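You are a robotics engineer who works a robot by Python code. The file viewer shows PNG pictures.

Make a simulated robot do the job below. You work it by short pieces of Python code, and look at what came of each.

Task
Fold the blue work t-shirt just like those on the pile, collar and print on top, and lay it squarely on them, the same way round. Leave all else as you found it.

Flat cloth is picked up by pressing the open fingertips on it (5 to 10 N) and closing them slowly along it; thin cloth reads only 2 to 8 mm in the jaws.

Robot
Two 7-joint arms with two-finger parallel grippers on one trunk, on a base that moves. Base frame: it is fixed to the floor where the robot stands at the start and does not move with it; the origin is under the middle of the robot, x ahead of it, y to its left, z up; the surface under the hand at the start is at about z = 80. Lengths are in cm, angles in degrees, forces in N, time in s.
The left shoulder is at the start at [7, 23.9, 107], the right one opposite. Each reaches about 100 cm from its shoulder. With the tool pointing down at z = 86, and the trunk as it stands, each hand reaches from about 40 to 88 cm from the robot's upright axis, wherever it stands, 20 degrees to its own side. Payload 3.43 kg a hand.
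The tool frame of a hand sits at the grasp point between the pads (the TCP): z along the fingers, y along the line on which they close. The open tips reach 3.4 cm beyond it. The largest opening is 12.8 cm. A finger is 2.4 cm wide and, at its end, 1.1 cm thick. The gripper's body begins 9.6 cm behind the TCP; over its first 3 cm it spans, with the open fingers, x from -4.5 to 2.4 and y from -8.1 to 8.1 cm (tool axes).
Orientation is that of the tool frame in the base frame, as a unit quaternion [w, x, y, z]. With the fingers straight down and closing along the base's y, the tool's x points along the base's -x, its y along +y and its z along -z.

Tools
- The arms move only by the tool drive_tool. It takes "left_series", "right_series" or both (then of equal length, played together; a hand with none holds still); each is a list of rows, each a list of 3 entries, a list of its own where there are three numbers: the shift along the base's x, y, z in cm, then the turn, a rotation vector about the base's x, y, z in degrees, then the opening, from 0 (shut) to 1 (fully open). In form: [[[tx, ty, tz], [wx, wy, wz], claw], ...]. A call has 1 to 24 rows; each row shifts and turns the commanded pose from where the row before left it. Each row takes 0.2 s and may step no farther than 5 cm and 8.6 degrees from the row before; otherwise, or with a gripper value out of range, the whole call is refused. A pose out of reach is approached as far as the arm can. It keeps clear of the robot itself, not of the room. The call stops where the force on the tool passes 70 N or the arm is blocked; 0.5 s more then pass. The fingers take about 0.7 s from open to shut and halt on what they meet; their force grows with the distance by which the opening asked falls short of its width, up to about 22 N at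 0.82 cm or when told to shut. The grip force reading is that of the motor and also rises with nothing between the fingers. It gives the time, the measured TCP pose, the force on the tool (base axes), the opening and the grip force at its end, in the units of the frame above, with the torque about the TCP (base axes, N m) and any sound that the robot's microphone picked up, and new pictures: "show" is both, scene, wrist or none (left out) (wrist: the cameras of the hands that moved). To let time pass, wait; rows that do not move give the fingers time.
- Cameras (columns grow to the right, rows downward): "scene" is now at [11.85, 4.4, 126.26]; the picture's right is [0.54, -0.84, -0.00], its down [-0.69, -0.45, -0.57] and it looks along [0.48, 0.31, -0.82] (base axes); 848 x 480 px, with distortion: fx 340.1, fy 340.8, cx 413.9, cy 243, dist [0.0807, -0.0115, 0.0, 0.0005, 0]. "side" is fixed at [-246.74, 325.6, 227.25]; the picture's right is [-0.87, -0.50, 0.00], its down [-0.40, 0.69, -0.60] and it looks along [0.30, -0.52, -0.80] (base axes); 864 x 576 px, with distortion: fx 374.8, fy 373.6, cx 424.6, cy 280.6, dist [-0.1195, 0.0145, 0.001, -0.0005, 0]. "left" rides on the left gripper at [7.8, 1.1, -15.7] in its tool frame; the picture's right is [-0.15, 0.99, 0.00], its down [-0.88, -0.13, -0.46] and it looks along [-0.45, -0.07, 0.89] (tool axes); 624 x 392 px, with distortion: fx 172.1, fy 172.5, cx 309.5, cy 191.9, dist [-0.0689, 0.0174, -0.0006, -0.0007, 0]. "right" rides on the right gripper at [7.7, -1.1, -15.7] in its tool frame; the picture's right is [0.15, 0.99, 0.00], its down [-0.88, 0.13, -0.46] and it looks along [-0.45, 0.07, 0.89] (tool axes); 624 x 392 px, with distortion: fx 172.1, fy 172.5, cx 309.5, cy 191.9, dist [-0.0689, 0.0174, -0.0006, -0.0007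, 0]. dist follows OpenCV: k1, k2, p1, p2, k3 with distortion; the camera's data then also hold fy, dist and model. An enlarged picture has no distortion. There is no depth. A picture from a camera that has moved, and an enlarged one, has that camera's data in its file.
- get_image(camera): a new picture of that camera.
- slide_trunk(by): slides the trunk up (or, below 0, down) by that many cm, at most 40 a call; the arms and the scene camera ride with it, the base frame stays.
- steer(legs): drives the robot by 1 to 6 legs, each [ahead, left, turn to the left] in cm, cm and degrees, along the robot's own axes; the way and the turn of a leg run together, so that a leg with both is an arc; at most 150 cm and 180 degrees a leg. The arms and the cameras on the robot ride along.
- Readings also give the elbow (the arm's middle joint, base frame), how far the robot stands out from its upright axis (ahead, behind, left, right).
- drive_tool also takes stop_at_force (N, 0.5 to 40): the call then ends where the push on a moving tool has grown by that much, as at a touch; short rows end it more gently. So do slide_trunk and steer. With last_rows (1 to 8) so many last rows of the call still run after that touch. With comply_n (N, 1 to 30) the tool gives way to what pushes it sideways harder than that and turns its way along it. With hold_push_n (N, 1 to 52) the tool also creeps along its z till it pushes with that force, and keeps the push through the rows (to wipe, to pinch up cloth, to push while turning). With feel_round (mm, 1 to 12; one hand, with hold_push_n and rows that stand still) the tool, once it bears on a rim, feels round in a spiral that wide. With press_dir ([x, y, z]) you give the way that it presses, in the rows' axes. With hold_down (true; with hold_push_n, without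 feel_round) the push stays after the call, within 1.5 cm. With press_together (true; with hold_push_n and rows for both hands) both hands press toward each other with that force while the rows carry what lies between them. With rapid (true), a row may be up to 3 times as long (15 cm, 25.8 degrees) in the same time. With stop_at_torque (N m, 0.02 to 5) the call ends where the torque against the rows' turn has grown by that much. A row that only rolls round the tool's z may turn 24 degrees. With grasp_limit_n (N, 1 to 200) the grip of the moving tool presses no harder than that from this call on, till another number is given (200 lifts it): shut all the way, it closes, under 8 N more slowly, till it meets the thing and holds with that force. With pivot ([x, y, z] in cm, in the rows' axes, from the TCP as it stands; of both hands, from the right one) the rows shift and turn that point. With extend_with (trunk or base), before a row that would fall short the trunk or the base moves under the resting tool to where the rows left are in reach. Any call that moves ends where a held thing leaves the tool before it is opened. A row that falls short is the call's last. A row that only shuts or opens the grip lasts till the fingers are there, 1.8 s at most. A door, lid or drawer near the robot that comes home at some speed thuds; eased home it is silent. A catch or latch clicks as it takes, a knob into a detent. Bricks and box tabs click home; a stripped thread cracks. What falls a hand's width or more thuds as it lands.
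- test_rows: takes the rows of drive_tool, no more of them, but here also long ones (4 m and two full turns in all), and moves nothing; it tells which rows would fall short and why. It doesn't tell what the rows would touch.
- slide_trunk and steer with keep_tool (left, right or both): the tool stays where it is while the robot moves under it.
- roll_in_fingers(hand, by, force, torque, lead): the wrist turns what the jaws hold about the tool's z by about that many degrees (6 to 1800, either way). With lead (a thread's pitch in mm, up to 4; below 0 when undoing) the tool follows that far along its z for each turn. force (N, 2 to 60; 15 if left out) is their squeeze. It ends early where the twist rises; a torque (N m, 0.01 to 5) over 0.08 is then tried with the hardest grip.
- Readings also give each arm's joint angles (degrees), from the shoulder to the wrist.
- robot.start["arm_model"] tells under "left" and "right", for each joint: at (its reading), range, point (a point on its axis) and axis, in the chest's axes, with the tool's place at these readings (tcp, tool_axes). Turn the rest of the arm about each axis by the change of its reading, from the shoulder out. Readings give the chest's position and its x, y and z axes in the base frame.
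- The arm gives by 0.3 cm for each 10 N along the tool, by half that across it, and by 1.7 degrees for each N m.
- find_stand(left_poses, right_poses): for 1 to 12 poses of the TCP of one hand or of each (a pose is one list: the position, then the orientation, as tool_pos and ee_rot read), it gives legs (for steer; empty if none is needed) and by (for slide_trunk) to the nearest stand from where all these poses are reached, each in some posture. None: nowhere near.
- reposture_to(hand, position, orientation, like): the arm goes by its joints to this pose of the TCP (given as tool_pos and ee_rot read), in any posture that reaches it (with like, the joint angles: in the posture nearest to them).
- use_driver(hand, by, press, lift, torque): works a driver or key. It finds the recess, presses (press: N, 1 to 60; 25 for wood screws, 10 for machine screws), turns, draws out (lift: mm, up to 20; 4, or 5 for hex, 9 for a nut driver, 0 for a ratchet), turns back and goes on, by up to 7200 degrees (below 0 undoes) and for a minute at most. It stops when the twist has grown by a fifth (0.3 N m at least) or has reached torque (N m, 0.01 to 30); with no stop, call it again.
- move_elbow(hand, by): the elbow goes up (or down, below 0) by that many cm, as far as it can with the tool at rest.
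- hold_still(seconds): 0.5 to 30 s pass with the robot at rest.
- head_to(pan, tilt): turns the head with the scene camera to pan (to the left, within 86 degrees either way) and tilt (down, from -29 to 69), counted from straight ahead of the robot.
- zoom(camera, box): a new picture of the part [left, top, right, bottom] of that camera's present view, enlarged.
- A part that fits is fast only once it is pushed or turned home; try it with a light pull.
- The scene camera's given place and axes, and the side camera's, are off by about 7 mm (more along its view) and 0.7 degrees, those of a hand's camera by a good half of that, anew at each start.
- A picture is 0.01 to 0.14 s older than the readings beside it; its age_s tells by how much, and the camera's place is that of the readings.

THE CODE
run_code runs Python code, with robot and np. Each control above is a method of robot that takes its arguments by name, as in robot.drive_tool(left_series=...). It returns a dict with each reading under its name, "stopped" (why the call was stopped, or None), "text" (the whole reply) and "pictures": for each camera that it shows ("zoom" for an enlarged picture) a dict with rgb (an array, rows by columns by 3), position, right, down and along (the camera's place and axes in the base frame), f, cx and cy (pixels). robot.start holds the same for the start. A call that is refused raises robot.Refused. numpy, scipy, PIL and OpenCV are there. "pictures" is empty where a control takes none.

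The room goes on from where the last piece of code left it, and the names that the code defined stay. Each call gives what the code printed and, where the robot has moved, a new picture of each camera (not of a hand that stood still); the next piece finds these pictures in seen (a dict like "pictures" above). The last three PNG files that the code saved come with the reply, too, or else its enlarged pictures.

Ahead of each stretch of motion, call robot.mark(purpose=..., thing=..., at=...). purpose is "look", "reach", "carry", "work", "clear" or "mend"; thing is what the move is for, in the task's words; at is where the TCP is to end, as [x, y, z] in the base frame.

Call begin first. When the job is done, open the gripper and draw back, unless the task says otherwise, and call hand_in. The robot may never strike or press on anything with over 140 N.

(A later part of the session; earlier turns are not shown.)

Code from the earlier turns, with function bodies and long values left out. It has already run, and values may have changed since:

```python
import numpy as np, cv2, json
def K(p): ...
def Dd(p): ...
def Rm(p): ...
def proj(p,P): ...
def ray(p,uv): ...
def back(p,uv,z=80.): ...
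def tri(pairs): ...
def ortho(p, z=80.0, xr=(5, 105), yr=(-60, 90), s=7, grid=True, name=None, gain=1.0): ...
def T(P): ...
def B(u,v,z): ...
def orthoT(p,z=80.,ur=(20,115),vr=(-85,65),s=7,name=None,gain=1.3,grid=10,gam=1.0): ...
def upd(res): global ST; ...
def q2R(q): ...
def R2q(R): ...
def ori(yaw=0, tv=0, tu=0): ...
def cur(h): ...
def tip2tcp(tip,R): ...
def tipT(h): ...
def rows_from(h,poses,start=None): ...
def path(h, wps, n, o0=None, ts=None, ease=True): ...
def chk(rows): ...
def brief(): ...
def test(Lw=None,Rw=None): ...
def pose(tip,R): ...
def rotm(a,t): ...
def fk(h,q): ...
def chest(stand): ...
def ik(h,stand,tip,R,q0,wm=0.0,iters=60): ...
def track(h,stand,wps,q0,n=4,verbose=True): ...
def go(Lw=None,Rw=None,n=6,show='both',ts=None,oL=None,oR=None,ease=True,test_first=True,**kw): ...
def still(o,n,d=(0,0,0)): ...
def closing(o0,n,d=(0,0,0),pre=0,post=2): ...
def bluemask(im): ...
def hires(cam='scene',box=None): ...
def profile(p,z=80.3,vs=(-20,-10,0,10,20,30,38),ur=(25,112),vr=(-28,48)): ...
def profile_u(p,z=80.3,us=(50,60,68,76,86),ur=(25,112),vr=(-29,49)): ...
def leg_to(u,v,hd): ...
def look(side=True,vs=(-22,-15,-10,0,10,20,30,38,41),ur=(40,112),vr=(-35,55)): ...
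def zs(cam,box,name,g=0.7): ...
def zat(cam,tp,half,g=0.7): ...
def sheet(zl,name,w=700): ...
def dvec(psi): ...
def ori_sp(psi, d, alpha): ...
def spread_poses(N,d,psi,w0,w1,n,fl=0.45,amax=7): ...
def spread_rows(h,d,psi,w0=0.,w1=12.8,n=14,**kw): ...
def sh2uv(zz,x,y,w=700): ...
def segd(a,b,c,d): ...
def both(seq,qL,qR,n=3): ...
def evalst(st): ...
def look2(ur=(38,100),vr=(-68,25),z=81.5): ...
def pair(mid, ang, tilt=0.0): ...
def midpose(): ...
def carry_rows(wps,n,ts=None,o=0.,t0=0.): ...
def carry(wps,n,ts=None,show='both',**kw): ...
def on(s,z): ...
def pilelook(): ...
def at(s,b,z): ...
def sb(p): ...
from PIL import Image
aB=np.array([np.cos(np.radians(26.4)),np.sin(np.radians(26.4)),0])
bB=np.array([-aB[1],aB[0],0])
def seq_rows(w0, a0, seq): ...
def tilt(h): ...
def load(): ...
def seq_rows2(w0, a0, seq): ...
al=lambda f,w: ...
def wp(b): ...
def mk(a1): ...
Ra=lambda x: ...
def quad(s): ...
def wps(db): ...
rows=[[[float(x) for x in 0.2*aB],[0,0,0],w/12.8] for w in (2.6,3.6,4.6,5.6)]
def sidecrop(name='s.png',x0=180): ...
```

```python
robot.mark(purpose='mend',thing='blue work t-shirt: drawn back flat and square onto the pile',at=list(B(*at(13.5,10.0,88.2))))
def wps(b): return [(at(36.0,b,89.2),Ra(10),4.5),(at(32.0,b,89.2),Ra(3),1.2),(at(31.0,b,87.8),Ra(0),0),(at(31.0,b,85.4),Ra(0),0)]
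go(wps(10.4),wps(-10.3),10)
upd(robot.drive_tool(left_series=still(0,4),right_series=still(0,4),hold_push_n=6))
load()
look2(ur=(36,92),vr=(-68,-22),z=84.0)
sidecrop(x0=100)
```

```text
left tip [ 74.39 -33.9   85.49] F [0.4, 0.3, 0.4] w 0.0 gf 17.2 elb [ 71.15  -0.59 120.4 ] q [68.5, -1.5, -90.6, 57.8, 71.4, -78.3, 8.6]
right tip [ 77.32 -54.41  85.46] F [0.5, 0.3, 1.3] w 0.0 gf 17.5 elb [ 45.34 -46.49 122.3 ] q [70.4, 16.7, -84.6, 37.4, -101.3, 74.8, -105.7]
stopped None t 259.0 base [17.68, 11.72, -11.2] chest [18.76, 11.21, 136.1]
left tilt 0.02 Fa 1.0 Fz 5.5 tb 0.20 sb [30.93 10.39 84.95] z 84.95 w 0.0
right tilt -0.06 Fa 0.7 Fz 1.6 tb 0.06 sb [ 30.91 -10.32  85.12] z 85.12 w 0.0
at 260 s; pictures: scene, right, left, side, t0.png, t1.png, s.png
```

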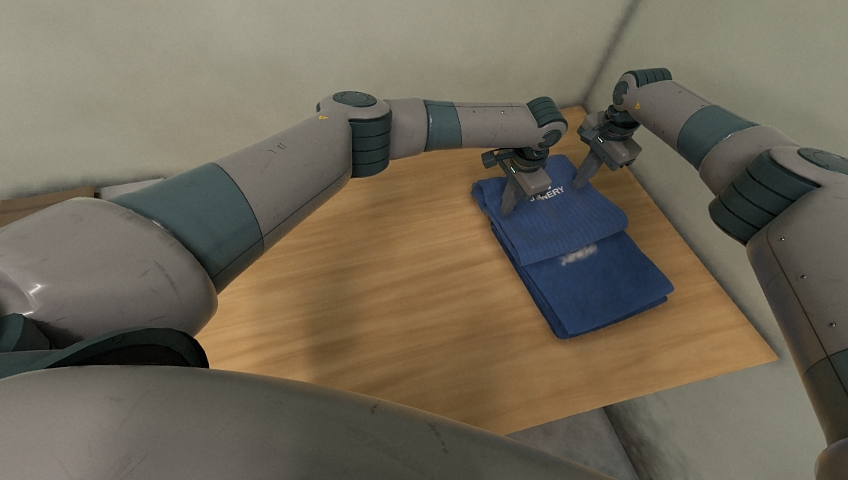

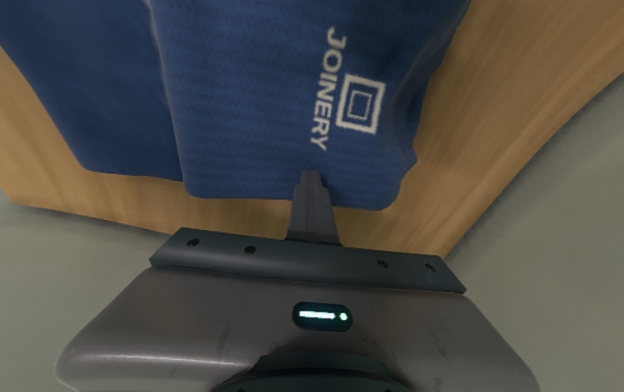

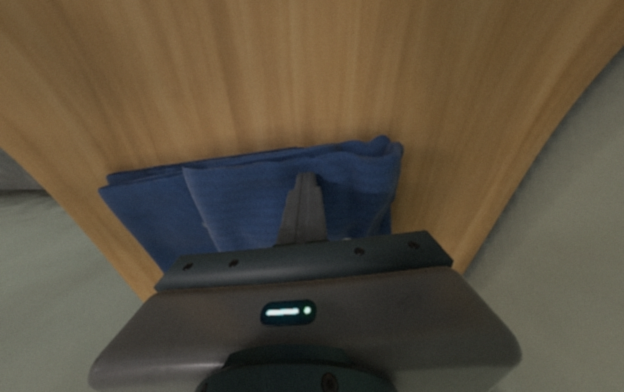

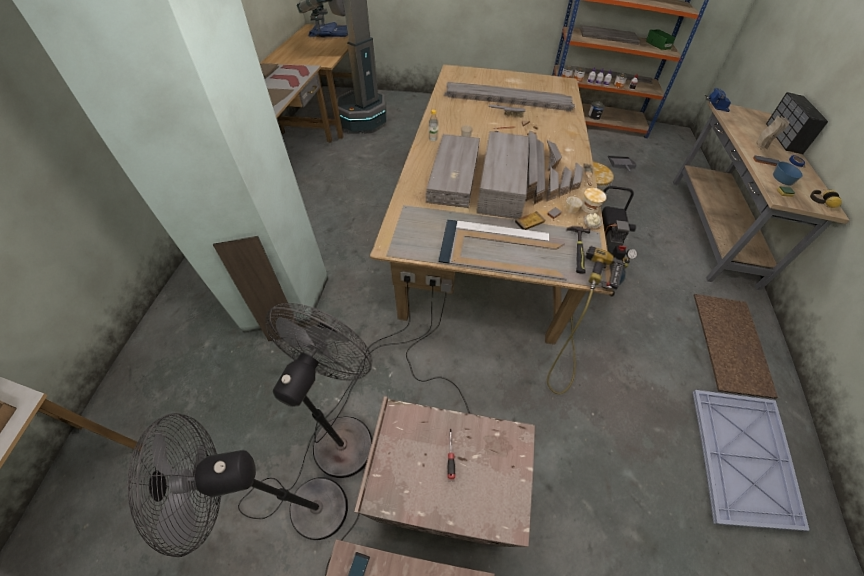

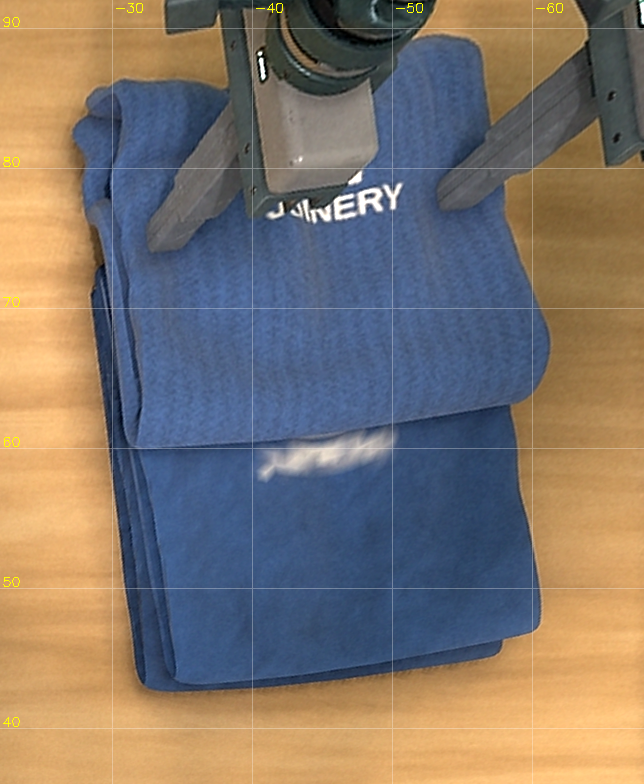

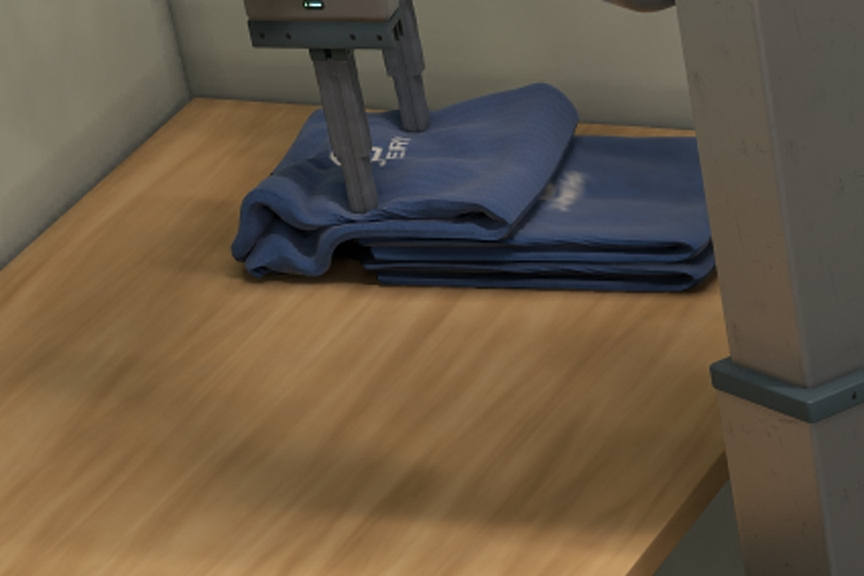

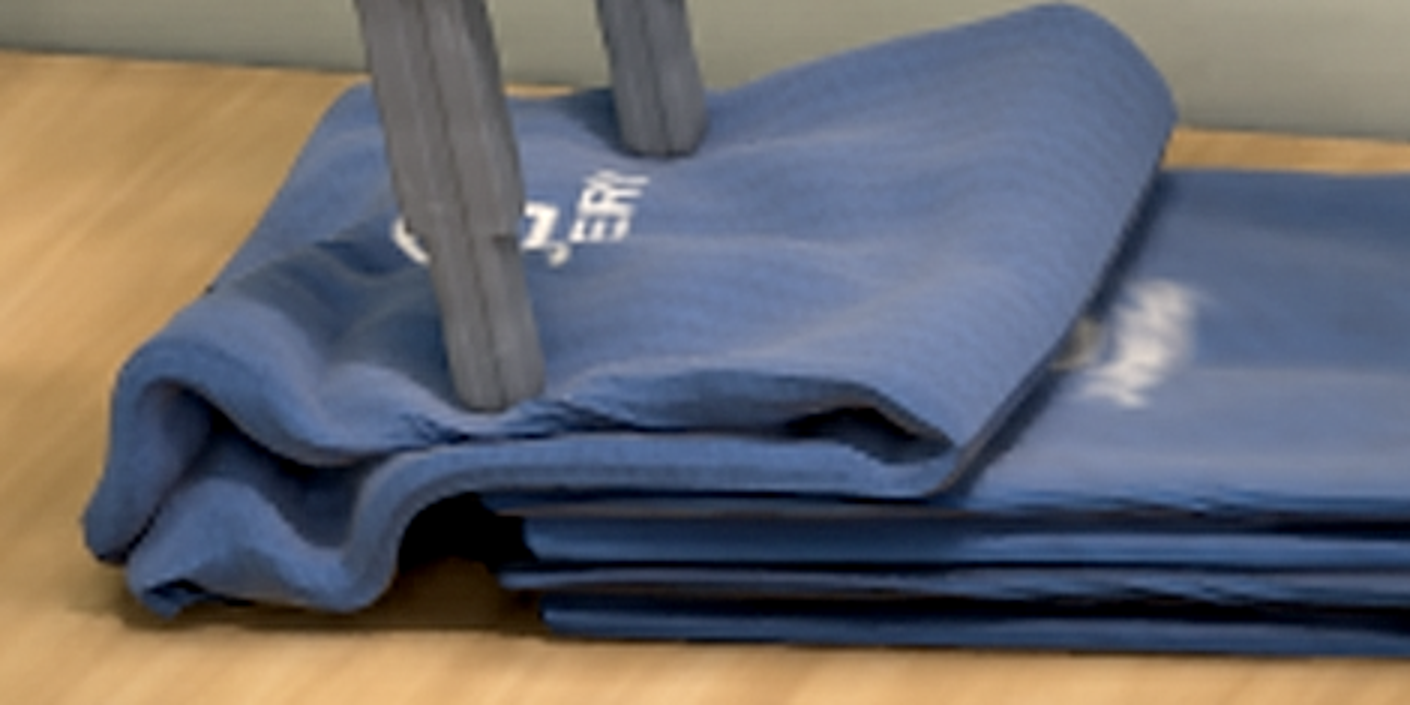

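```python
def drag(dsv,db=0):
    tot=sum(abs(x) for x in dsv)
    return [[[float(x) for x in d*aB+bB*db*abs(d)/tot],[0,0,0],0.0] for d in dsv]
rows=still(0,2)+drag([-0.3,-0.6]+[-0.9]*11+[-0.7,-0.5],-0.4)
print(robot.test_rows(left_series=rows,right_series=rows)['text'][:200])
upd(robot.drive_tool(left_series=rows,right_series=rows,hold_push_n=6))
load(); brief()
look2(ur=(36,92),vr=(-68,-22),z=84.0)
sidecrop(x0=140)
```

```text
every row is in reach
left tilt 0.40 Fa 5.5 Fz 5.8 tb 0.05 sb [19.21  9.92 84.92] z 84.92 w 0.0
right tilt 0.41 Fa 4.0 Fz 5.4 tb -0.02 sb [ 19.19 -10.65  84.83] z 84.83 w 0.0
left tip [ 62.84 -36.    84.92] F [4.8, 2.7, 5.8] w 0.0 gf 17.5 elb [ 68.21  -2.77 118.3 ] q [65.2, -6.1, -92.0, 68.1, 66.0, -81.4, 23.9]
right tip [ 65.69 -56.38  84.83] F [3.5, 2.0, 5.4] w 0.0 gf 17.1 elb [ 32.76 -55.79 122.1 ] q [66.8, 37.3, -86.1, 70.2, -104.3, 73.7, -92.8]
stopped None t 264.4 base [17.68, 11.72, -11.2] chest [18.66, 11.25, 136.1]
at 264 s; pictures: scene, right, left, side, t0.png, t1.png, s.png
```

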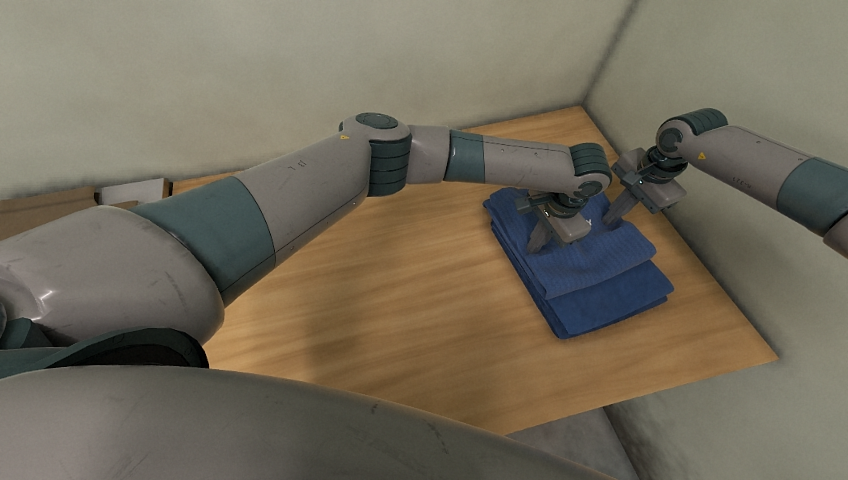

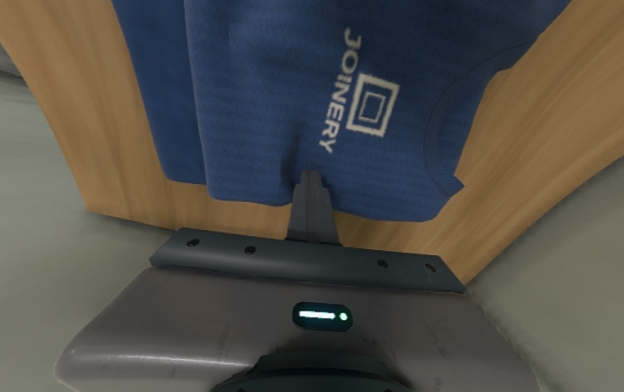

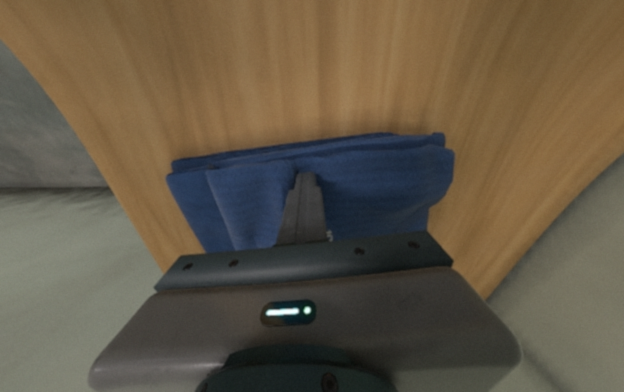

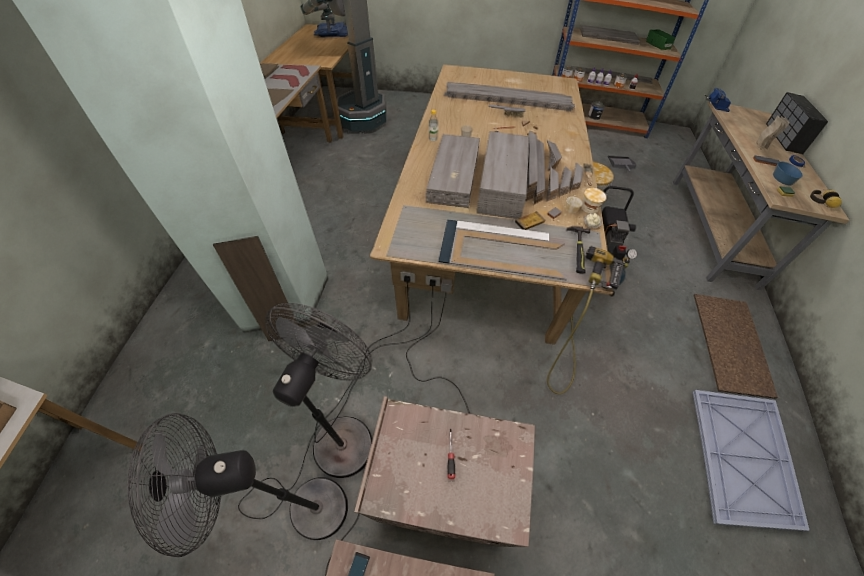

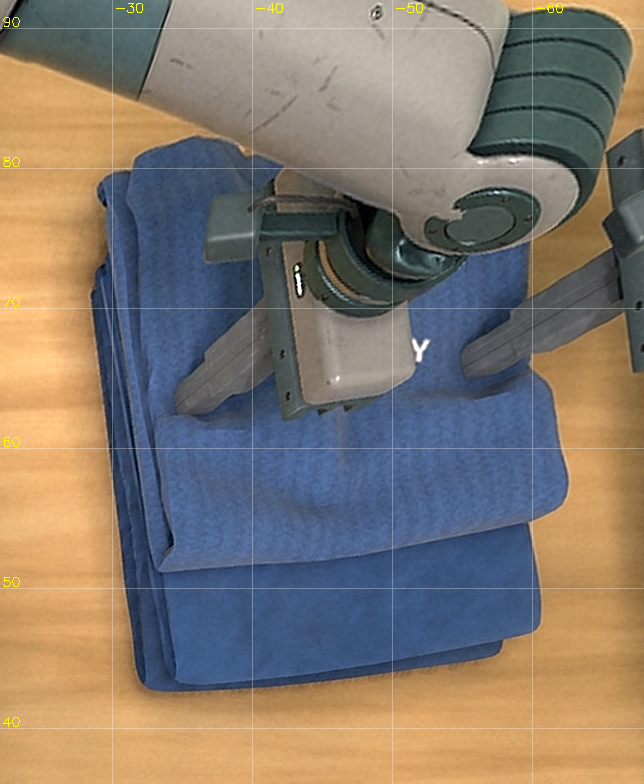

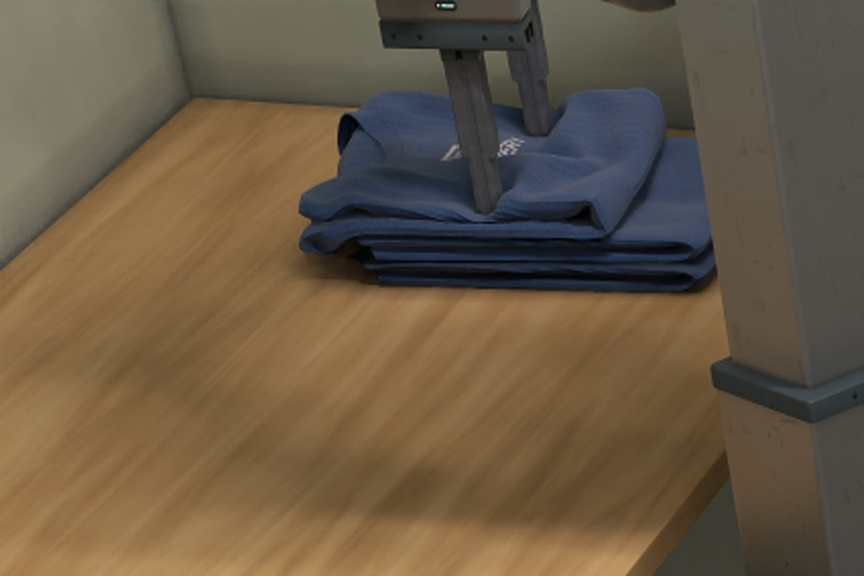

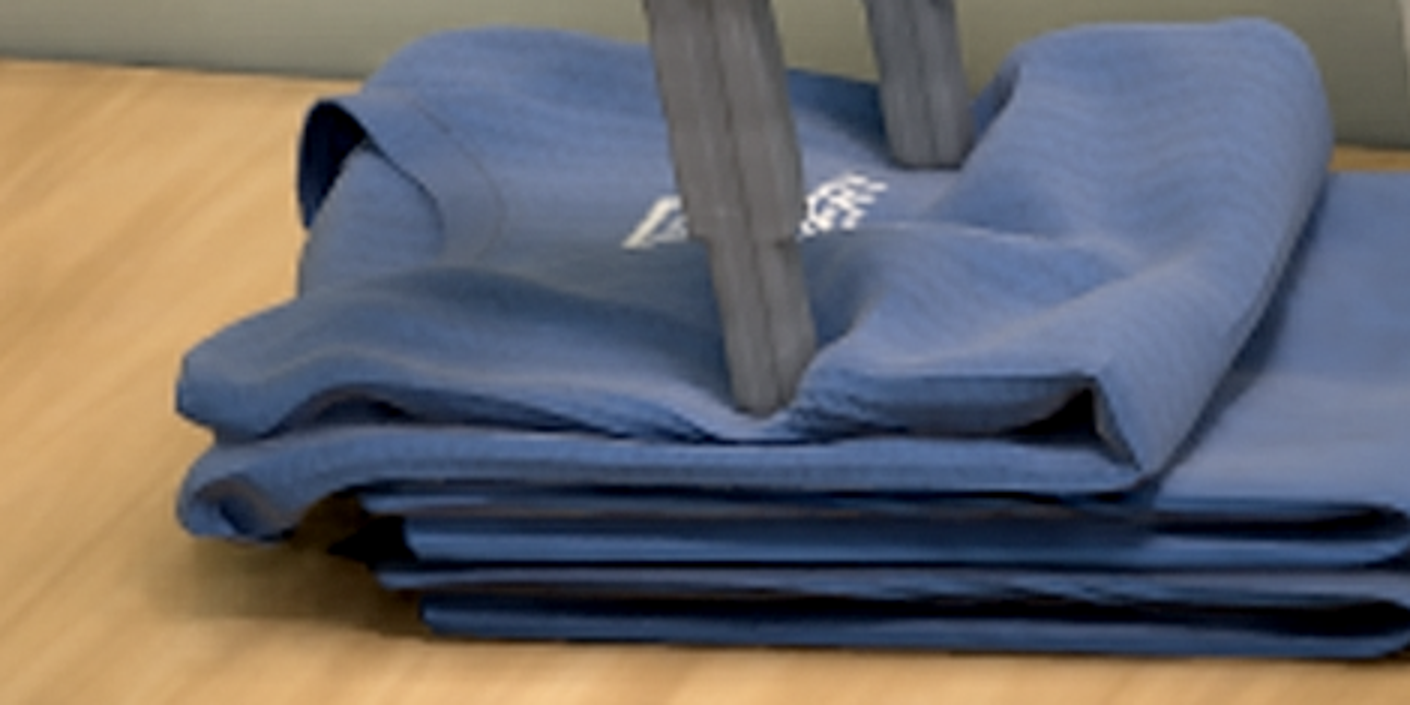

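```python
rows=drag([-0.3,-0.6]+[-0.8]*8+[-0.5,-0.3],0.0)
print(robot.test_rows(left_series=rows,right_series=rows)['text'][:200])
upd(robot.drive_tool(left_series=rows,right_series=rows,hold_push_n=8))
load(); brief()
look2(ur=(36,92),vr=(-68,-22),z=84.0)
sidecrop(x0=180)
```

```text
every row is in reach
left tilt 0.46 Fa 5.9 Fz 7.5 tb -0.03 sb [11.17  9.89 84.87] z 84.87 w 0.0
right tilt 0.57 Fa 5.7 Fz 7.7 tb -0.00 sb [ 11.16 -10.67  84.78] z 84.78 w 0.0
left tip [ 54.88 -37.15  84.87] F [5.0, 3.3, 7.5] w 0.0 gf 17.3 elb [ 65.24  -5.05 117.  ] q [62.8, -10.8, -93.1, 72.1, 63.0, -83.9, 32.5]
right tip [ 57.74 -57.51  84.78] F [5.0, 2.7, 7.7] w 0.0 gf 17.0 elb [ 25.14 -58.74 122.9 ] q [64.3, 48.2, -86.4, 83.9, -105.9, 72.1, -89.4]
stopped None t 267.4 base [17.69, 11.72, -11.2] chest [18.58, 11.25, 136.1]
at 268 s; pictures: scene, right, left, side, t0.png, t1.png, s.png
```

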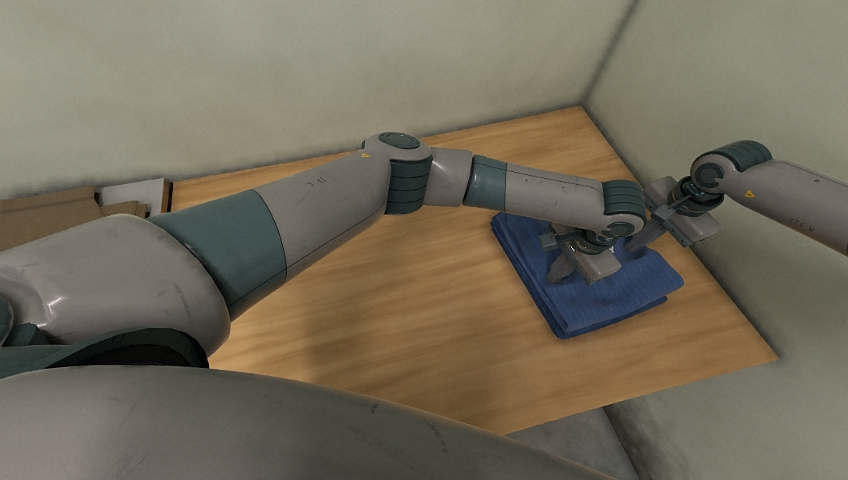

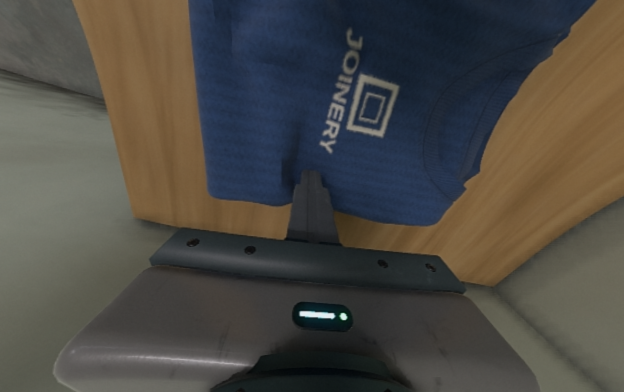

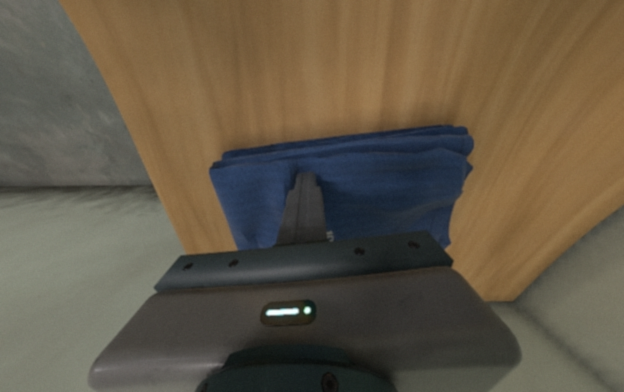

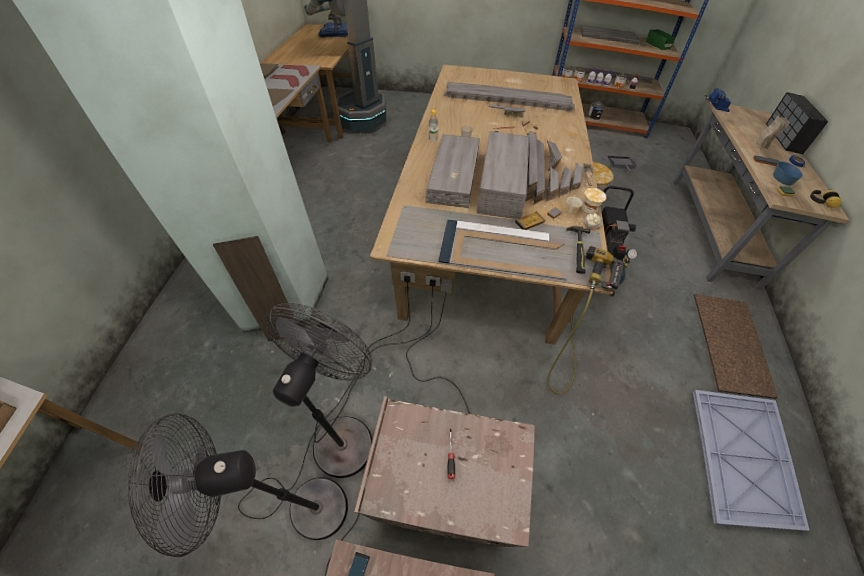

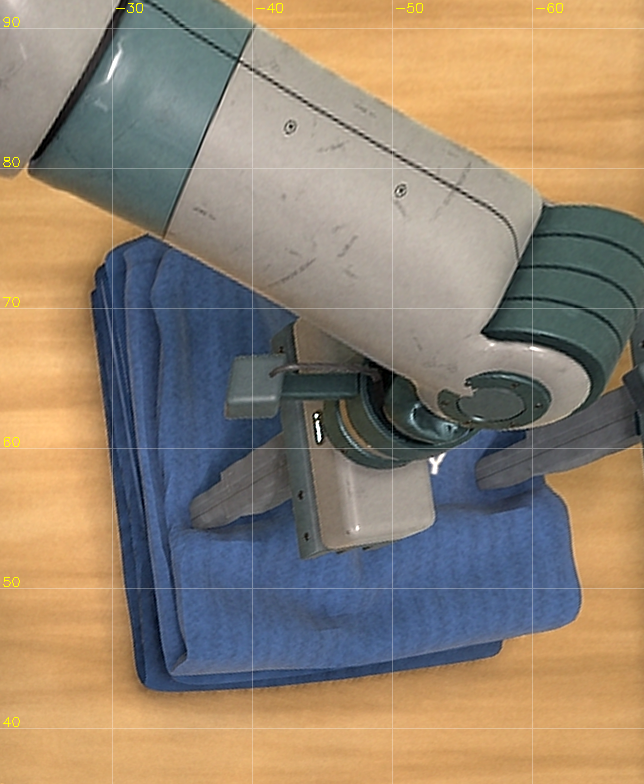

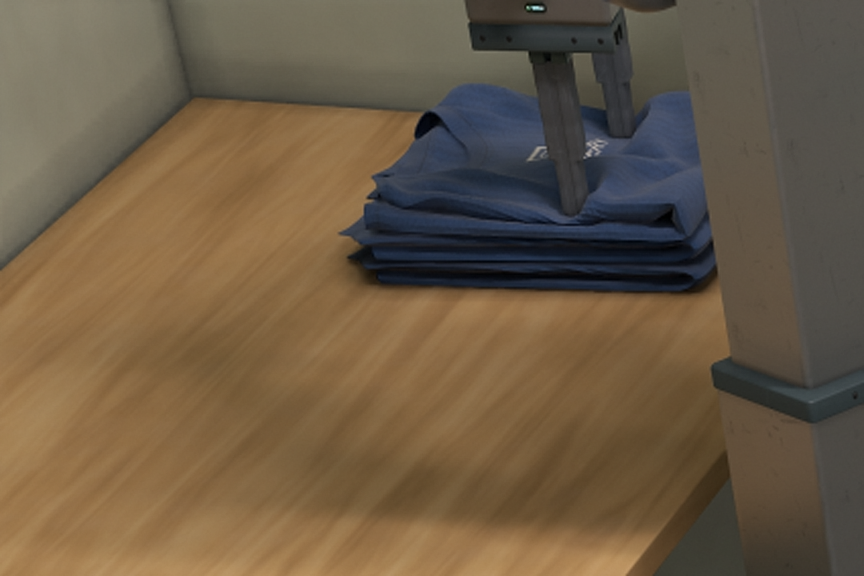

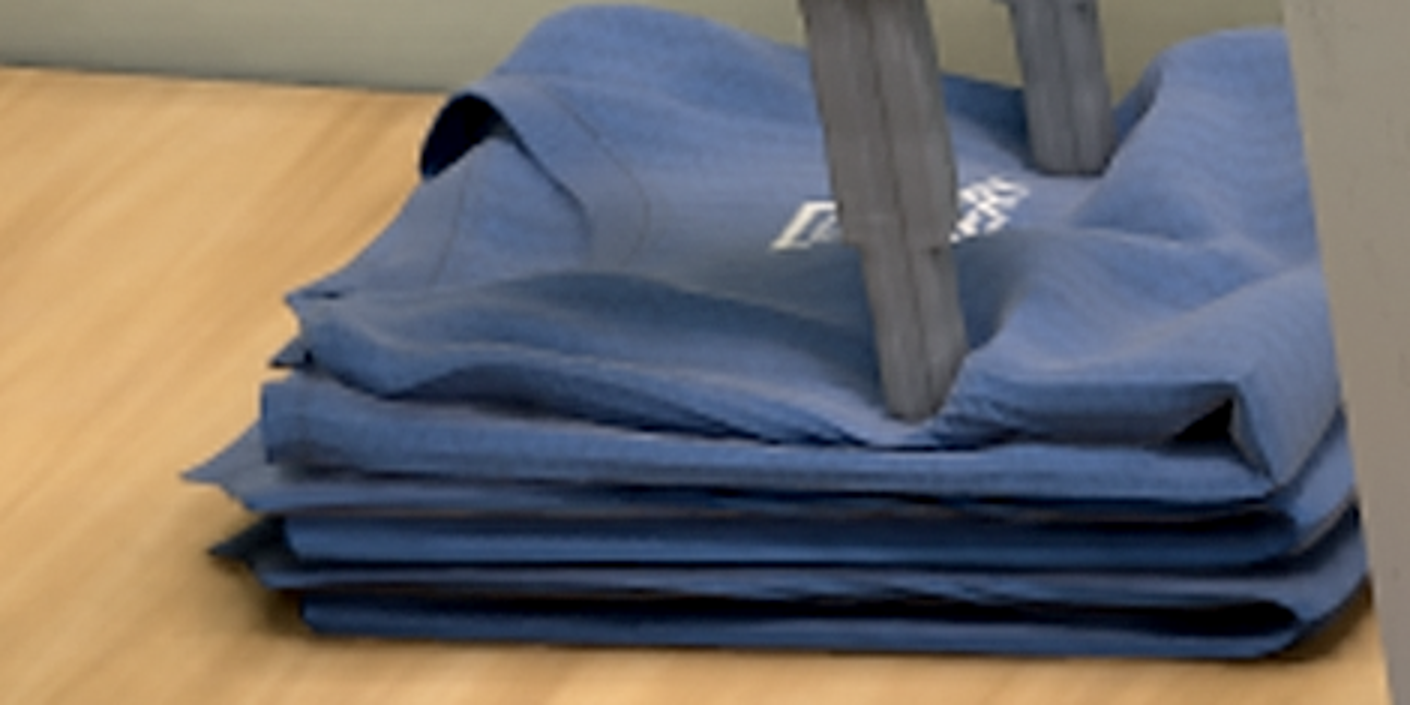

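```python
sheet([zat('right',at(28,-8,85),70),zat('right',at(28,5,85),90),zat('left',at(28,9,85),60),zat('scene',at(4,0,86),75)],'q.png')
pr=robot.get_image(camera='right')['pictures']['right']; pl=robot.get_image(camera='left')['pictures']['left']
print(sb(T(pr['position'])),sb(T(pl['position'])))
```

```text
Traceback (most recent call last):
  File "code100", line 3, in <module>
    print(sb(T(pr['position'])),sb(T(pl['position'])))
          ~~^^^^^^^^^^^^^^^^^^^
  File "code71", line 4, in sb
    def sb(p): d=np.array(p)-F0; return np.round([d@av,d@bv,p[2]],2)
                                                            ~^^^
IndexError: index 2 is out of bounds for axis 0 with size 1
at 268 s; pictures: q.png
```

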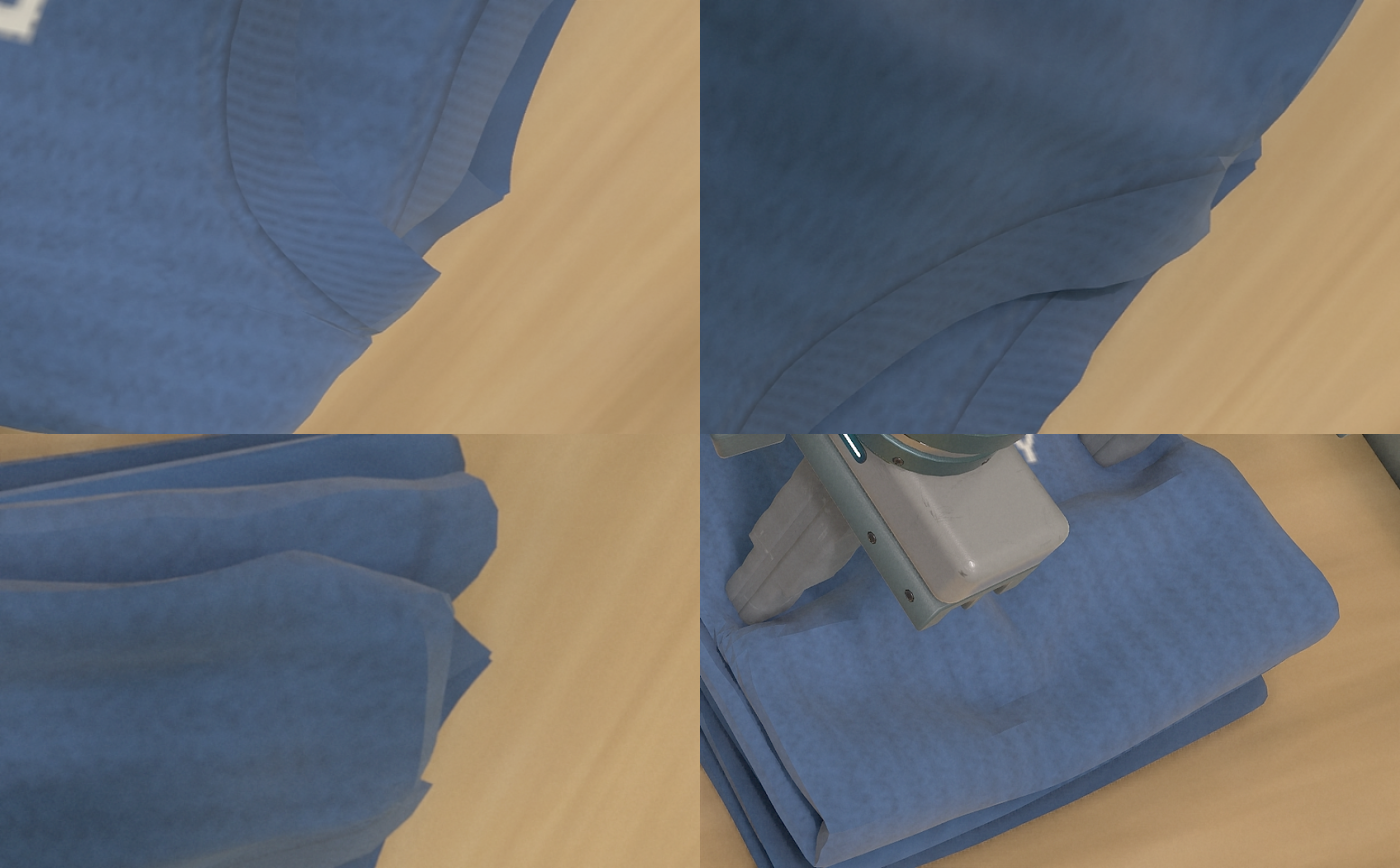

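```python
robot.mark(purpose='work',thing='blue work t-shirt: top half smoothed taut toward the collar',at=list(B(*at(28.3,10.1,88.2))))
def wps(b0,b): return [(at(11.6,b0,88.8),Ra(0),0),(at(16,b0,90.2),Ra(0),0),(at(23.5,b,90.0),Ra(0),0),(at(26.2,b,88.4),Ra(0),0),(at(26.3,b,85.9),Ra(0),0)]
go(wps(9.9,9.5),wps(-10.7,-10.8),12)
upd(robot.drive_tool(left_series=still(0,9),right_series=still(0,9),hold_push_n=5))
load()
look2(ur=(36,92),vr=(-68,-22),z=84.0)
sheet([zat('right',at(28,-8,85),80),zat('right',at(28,4,85),100),zat('left',at(28,9,85),70),zat('scene',at(14,0,86),100)],'q.png')
```

```text
left tip [ 69.58 -35.38  85.52] F [1.1, 0.0, -0.2] w 0.0 gf 17.4 elb [ 69.44  -1.92 119.1 ] q [66.1, -4.3, -88.2, 60.3, 67.8, -81.6, 13.2]
right tip [ 72.4  -55.68  85.51] F [0.3, 0.6, 0.8] w 0.0 gf 17.5 elb [ 40.03 -51.36 122.2 ] q [69.0, 26.2, -85.1, 53.3, -102.8, 75.8, -99.1]
stopped None t 270.5 base [17.68, 11.72, -11.2] chest [18.74, 11.18, 136.16]
left tilt -0.50 Fa 1.2 Fz 3.5 tb 0.18 sb [25.95  9.55 84.77] z 84.77 w 0.0
right tilt -0.67 Fa -0.5 Fz 3.5 tb -0.04 sb [ 25.93 -10.88  85.01] z 85.01 w 0.0
at 273 s; pictures: scene, right, left, side, t0.png, t1.png, q.png
```

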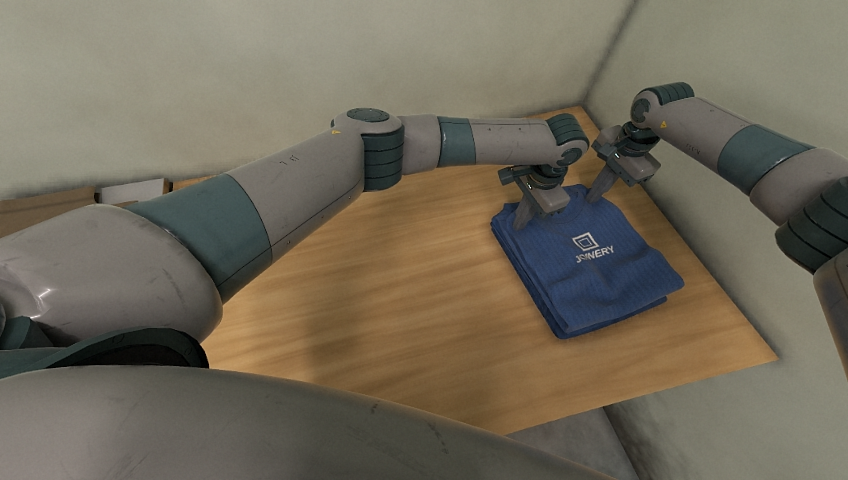

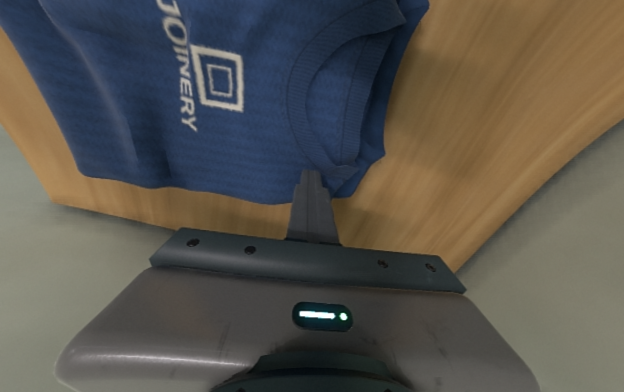

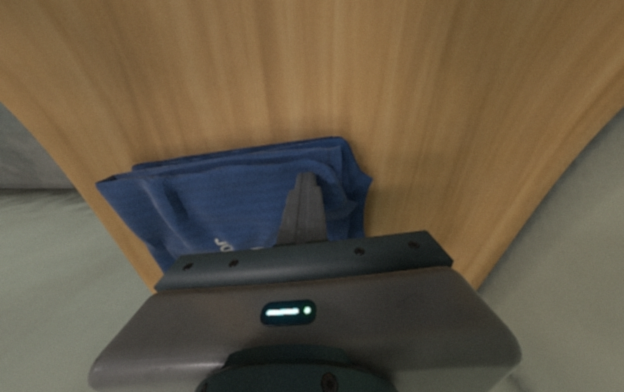

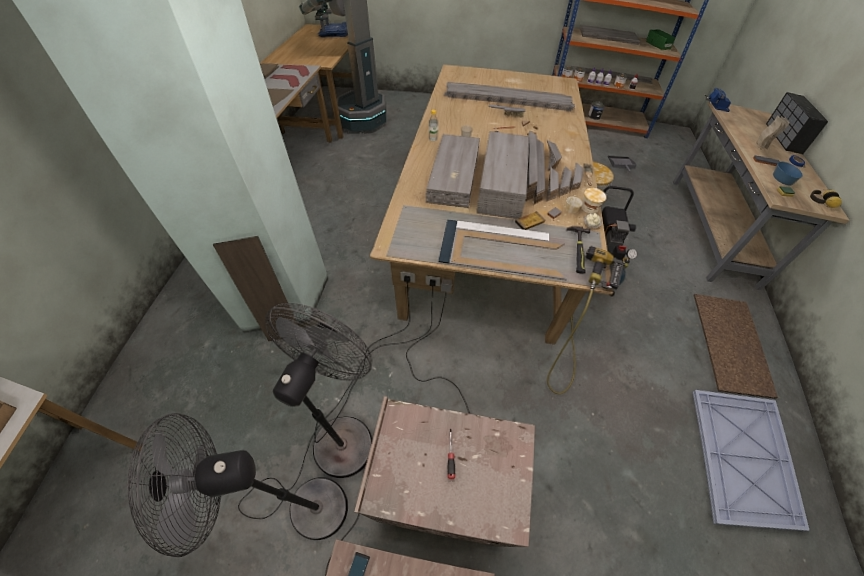

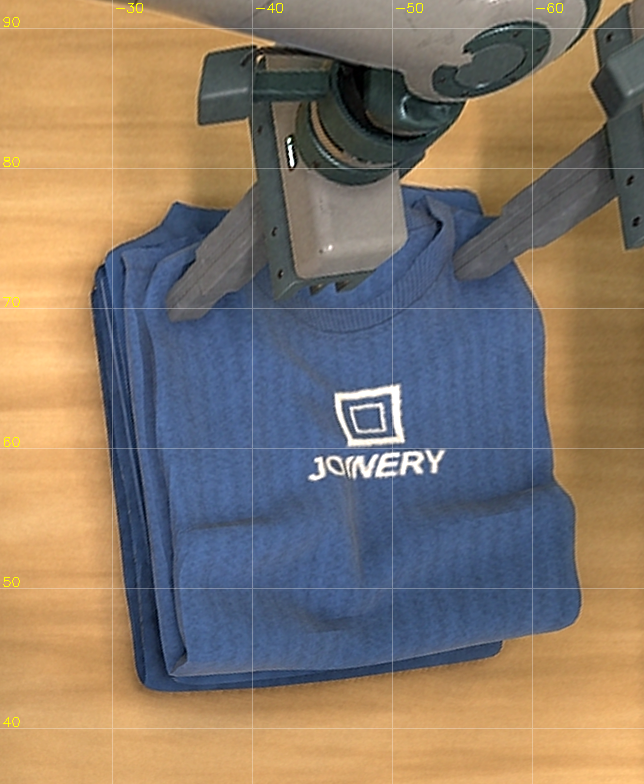

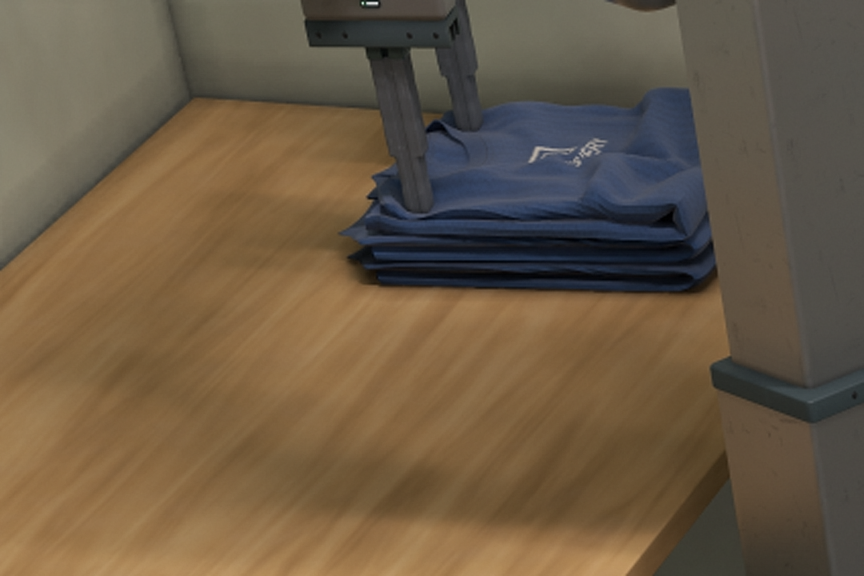

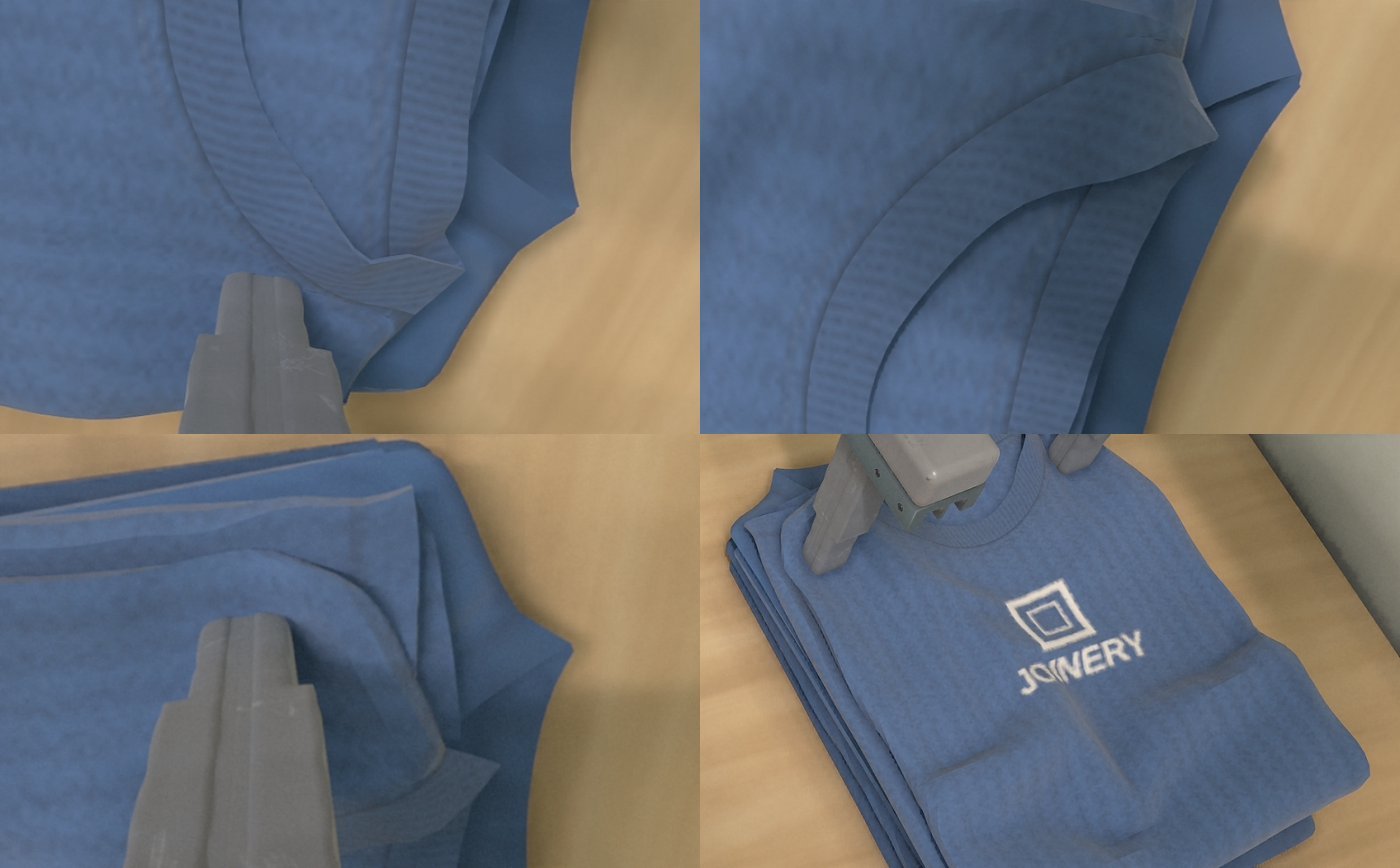

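```python
rl=drag([0.2,0.4,0.45,0.45,0.35,0.2],0.6); rr=drag([0.25,0.45,0.55,0.55,0.45,0.25],0.5)
print(robot.test_rows(left_series=rl,right_series=rr)['text'][:200])
upd(robot.drive_tool(left_series=rl,right_series=rr,hold_push_n=4.5))
load()
look2(ur=(36,92),vr=(-68,-22),z=84.0)
sheet([zat('right',at(29,-8,85),80),zat('right',at(29,4,85),100),zat('left',at(29,9,85),70),zat('scene',at(14,0,86),100)],'q.png')
```

```text
every row is in reach
left tilt -0.69 Fa -1.9 Fz 4.2 tb 0.27 sb [27.82 10.13 84.69] z 84.69 w 0.0
right tilt -0.92 Fa -2.1 Fz 3.6 tb 0.02 sb [ 28.24 -10.44  84.86] z 84.86 w 0.0
at 275 s; pictures: scene, right, left, side, t0.png, t1.png, q.png
```

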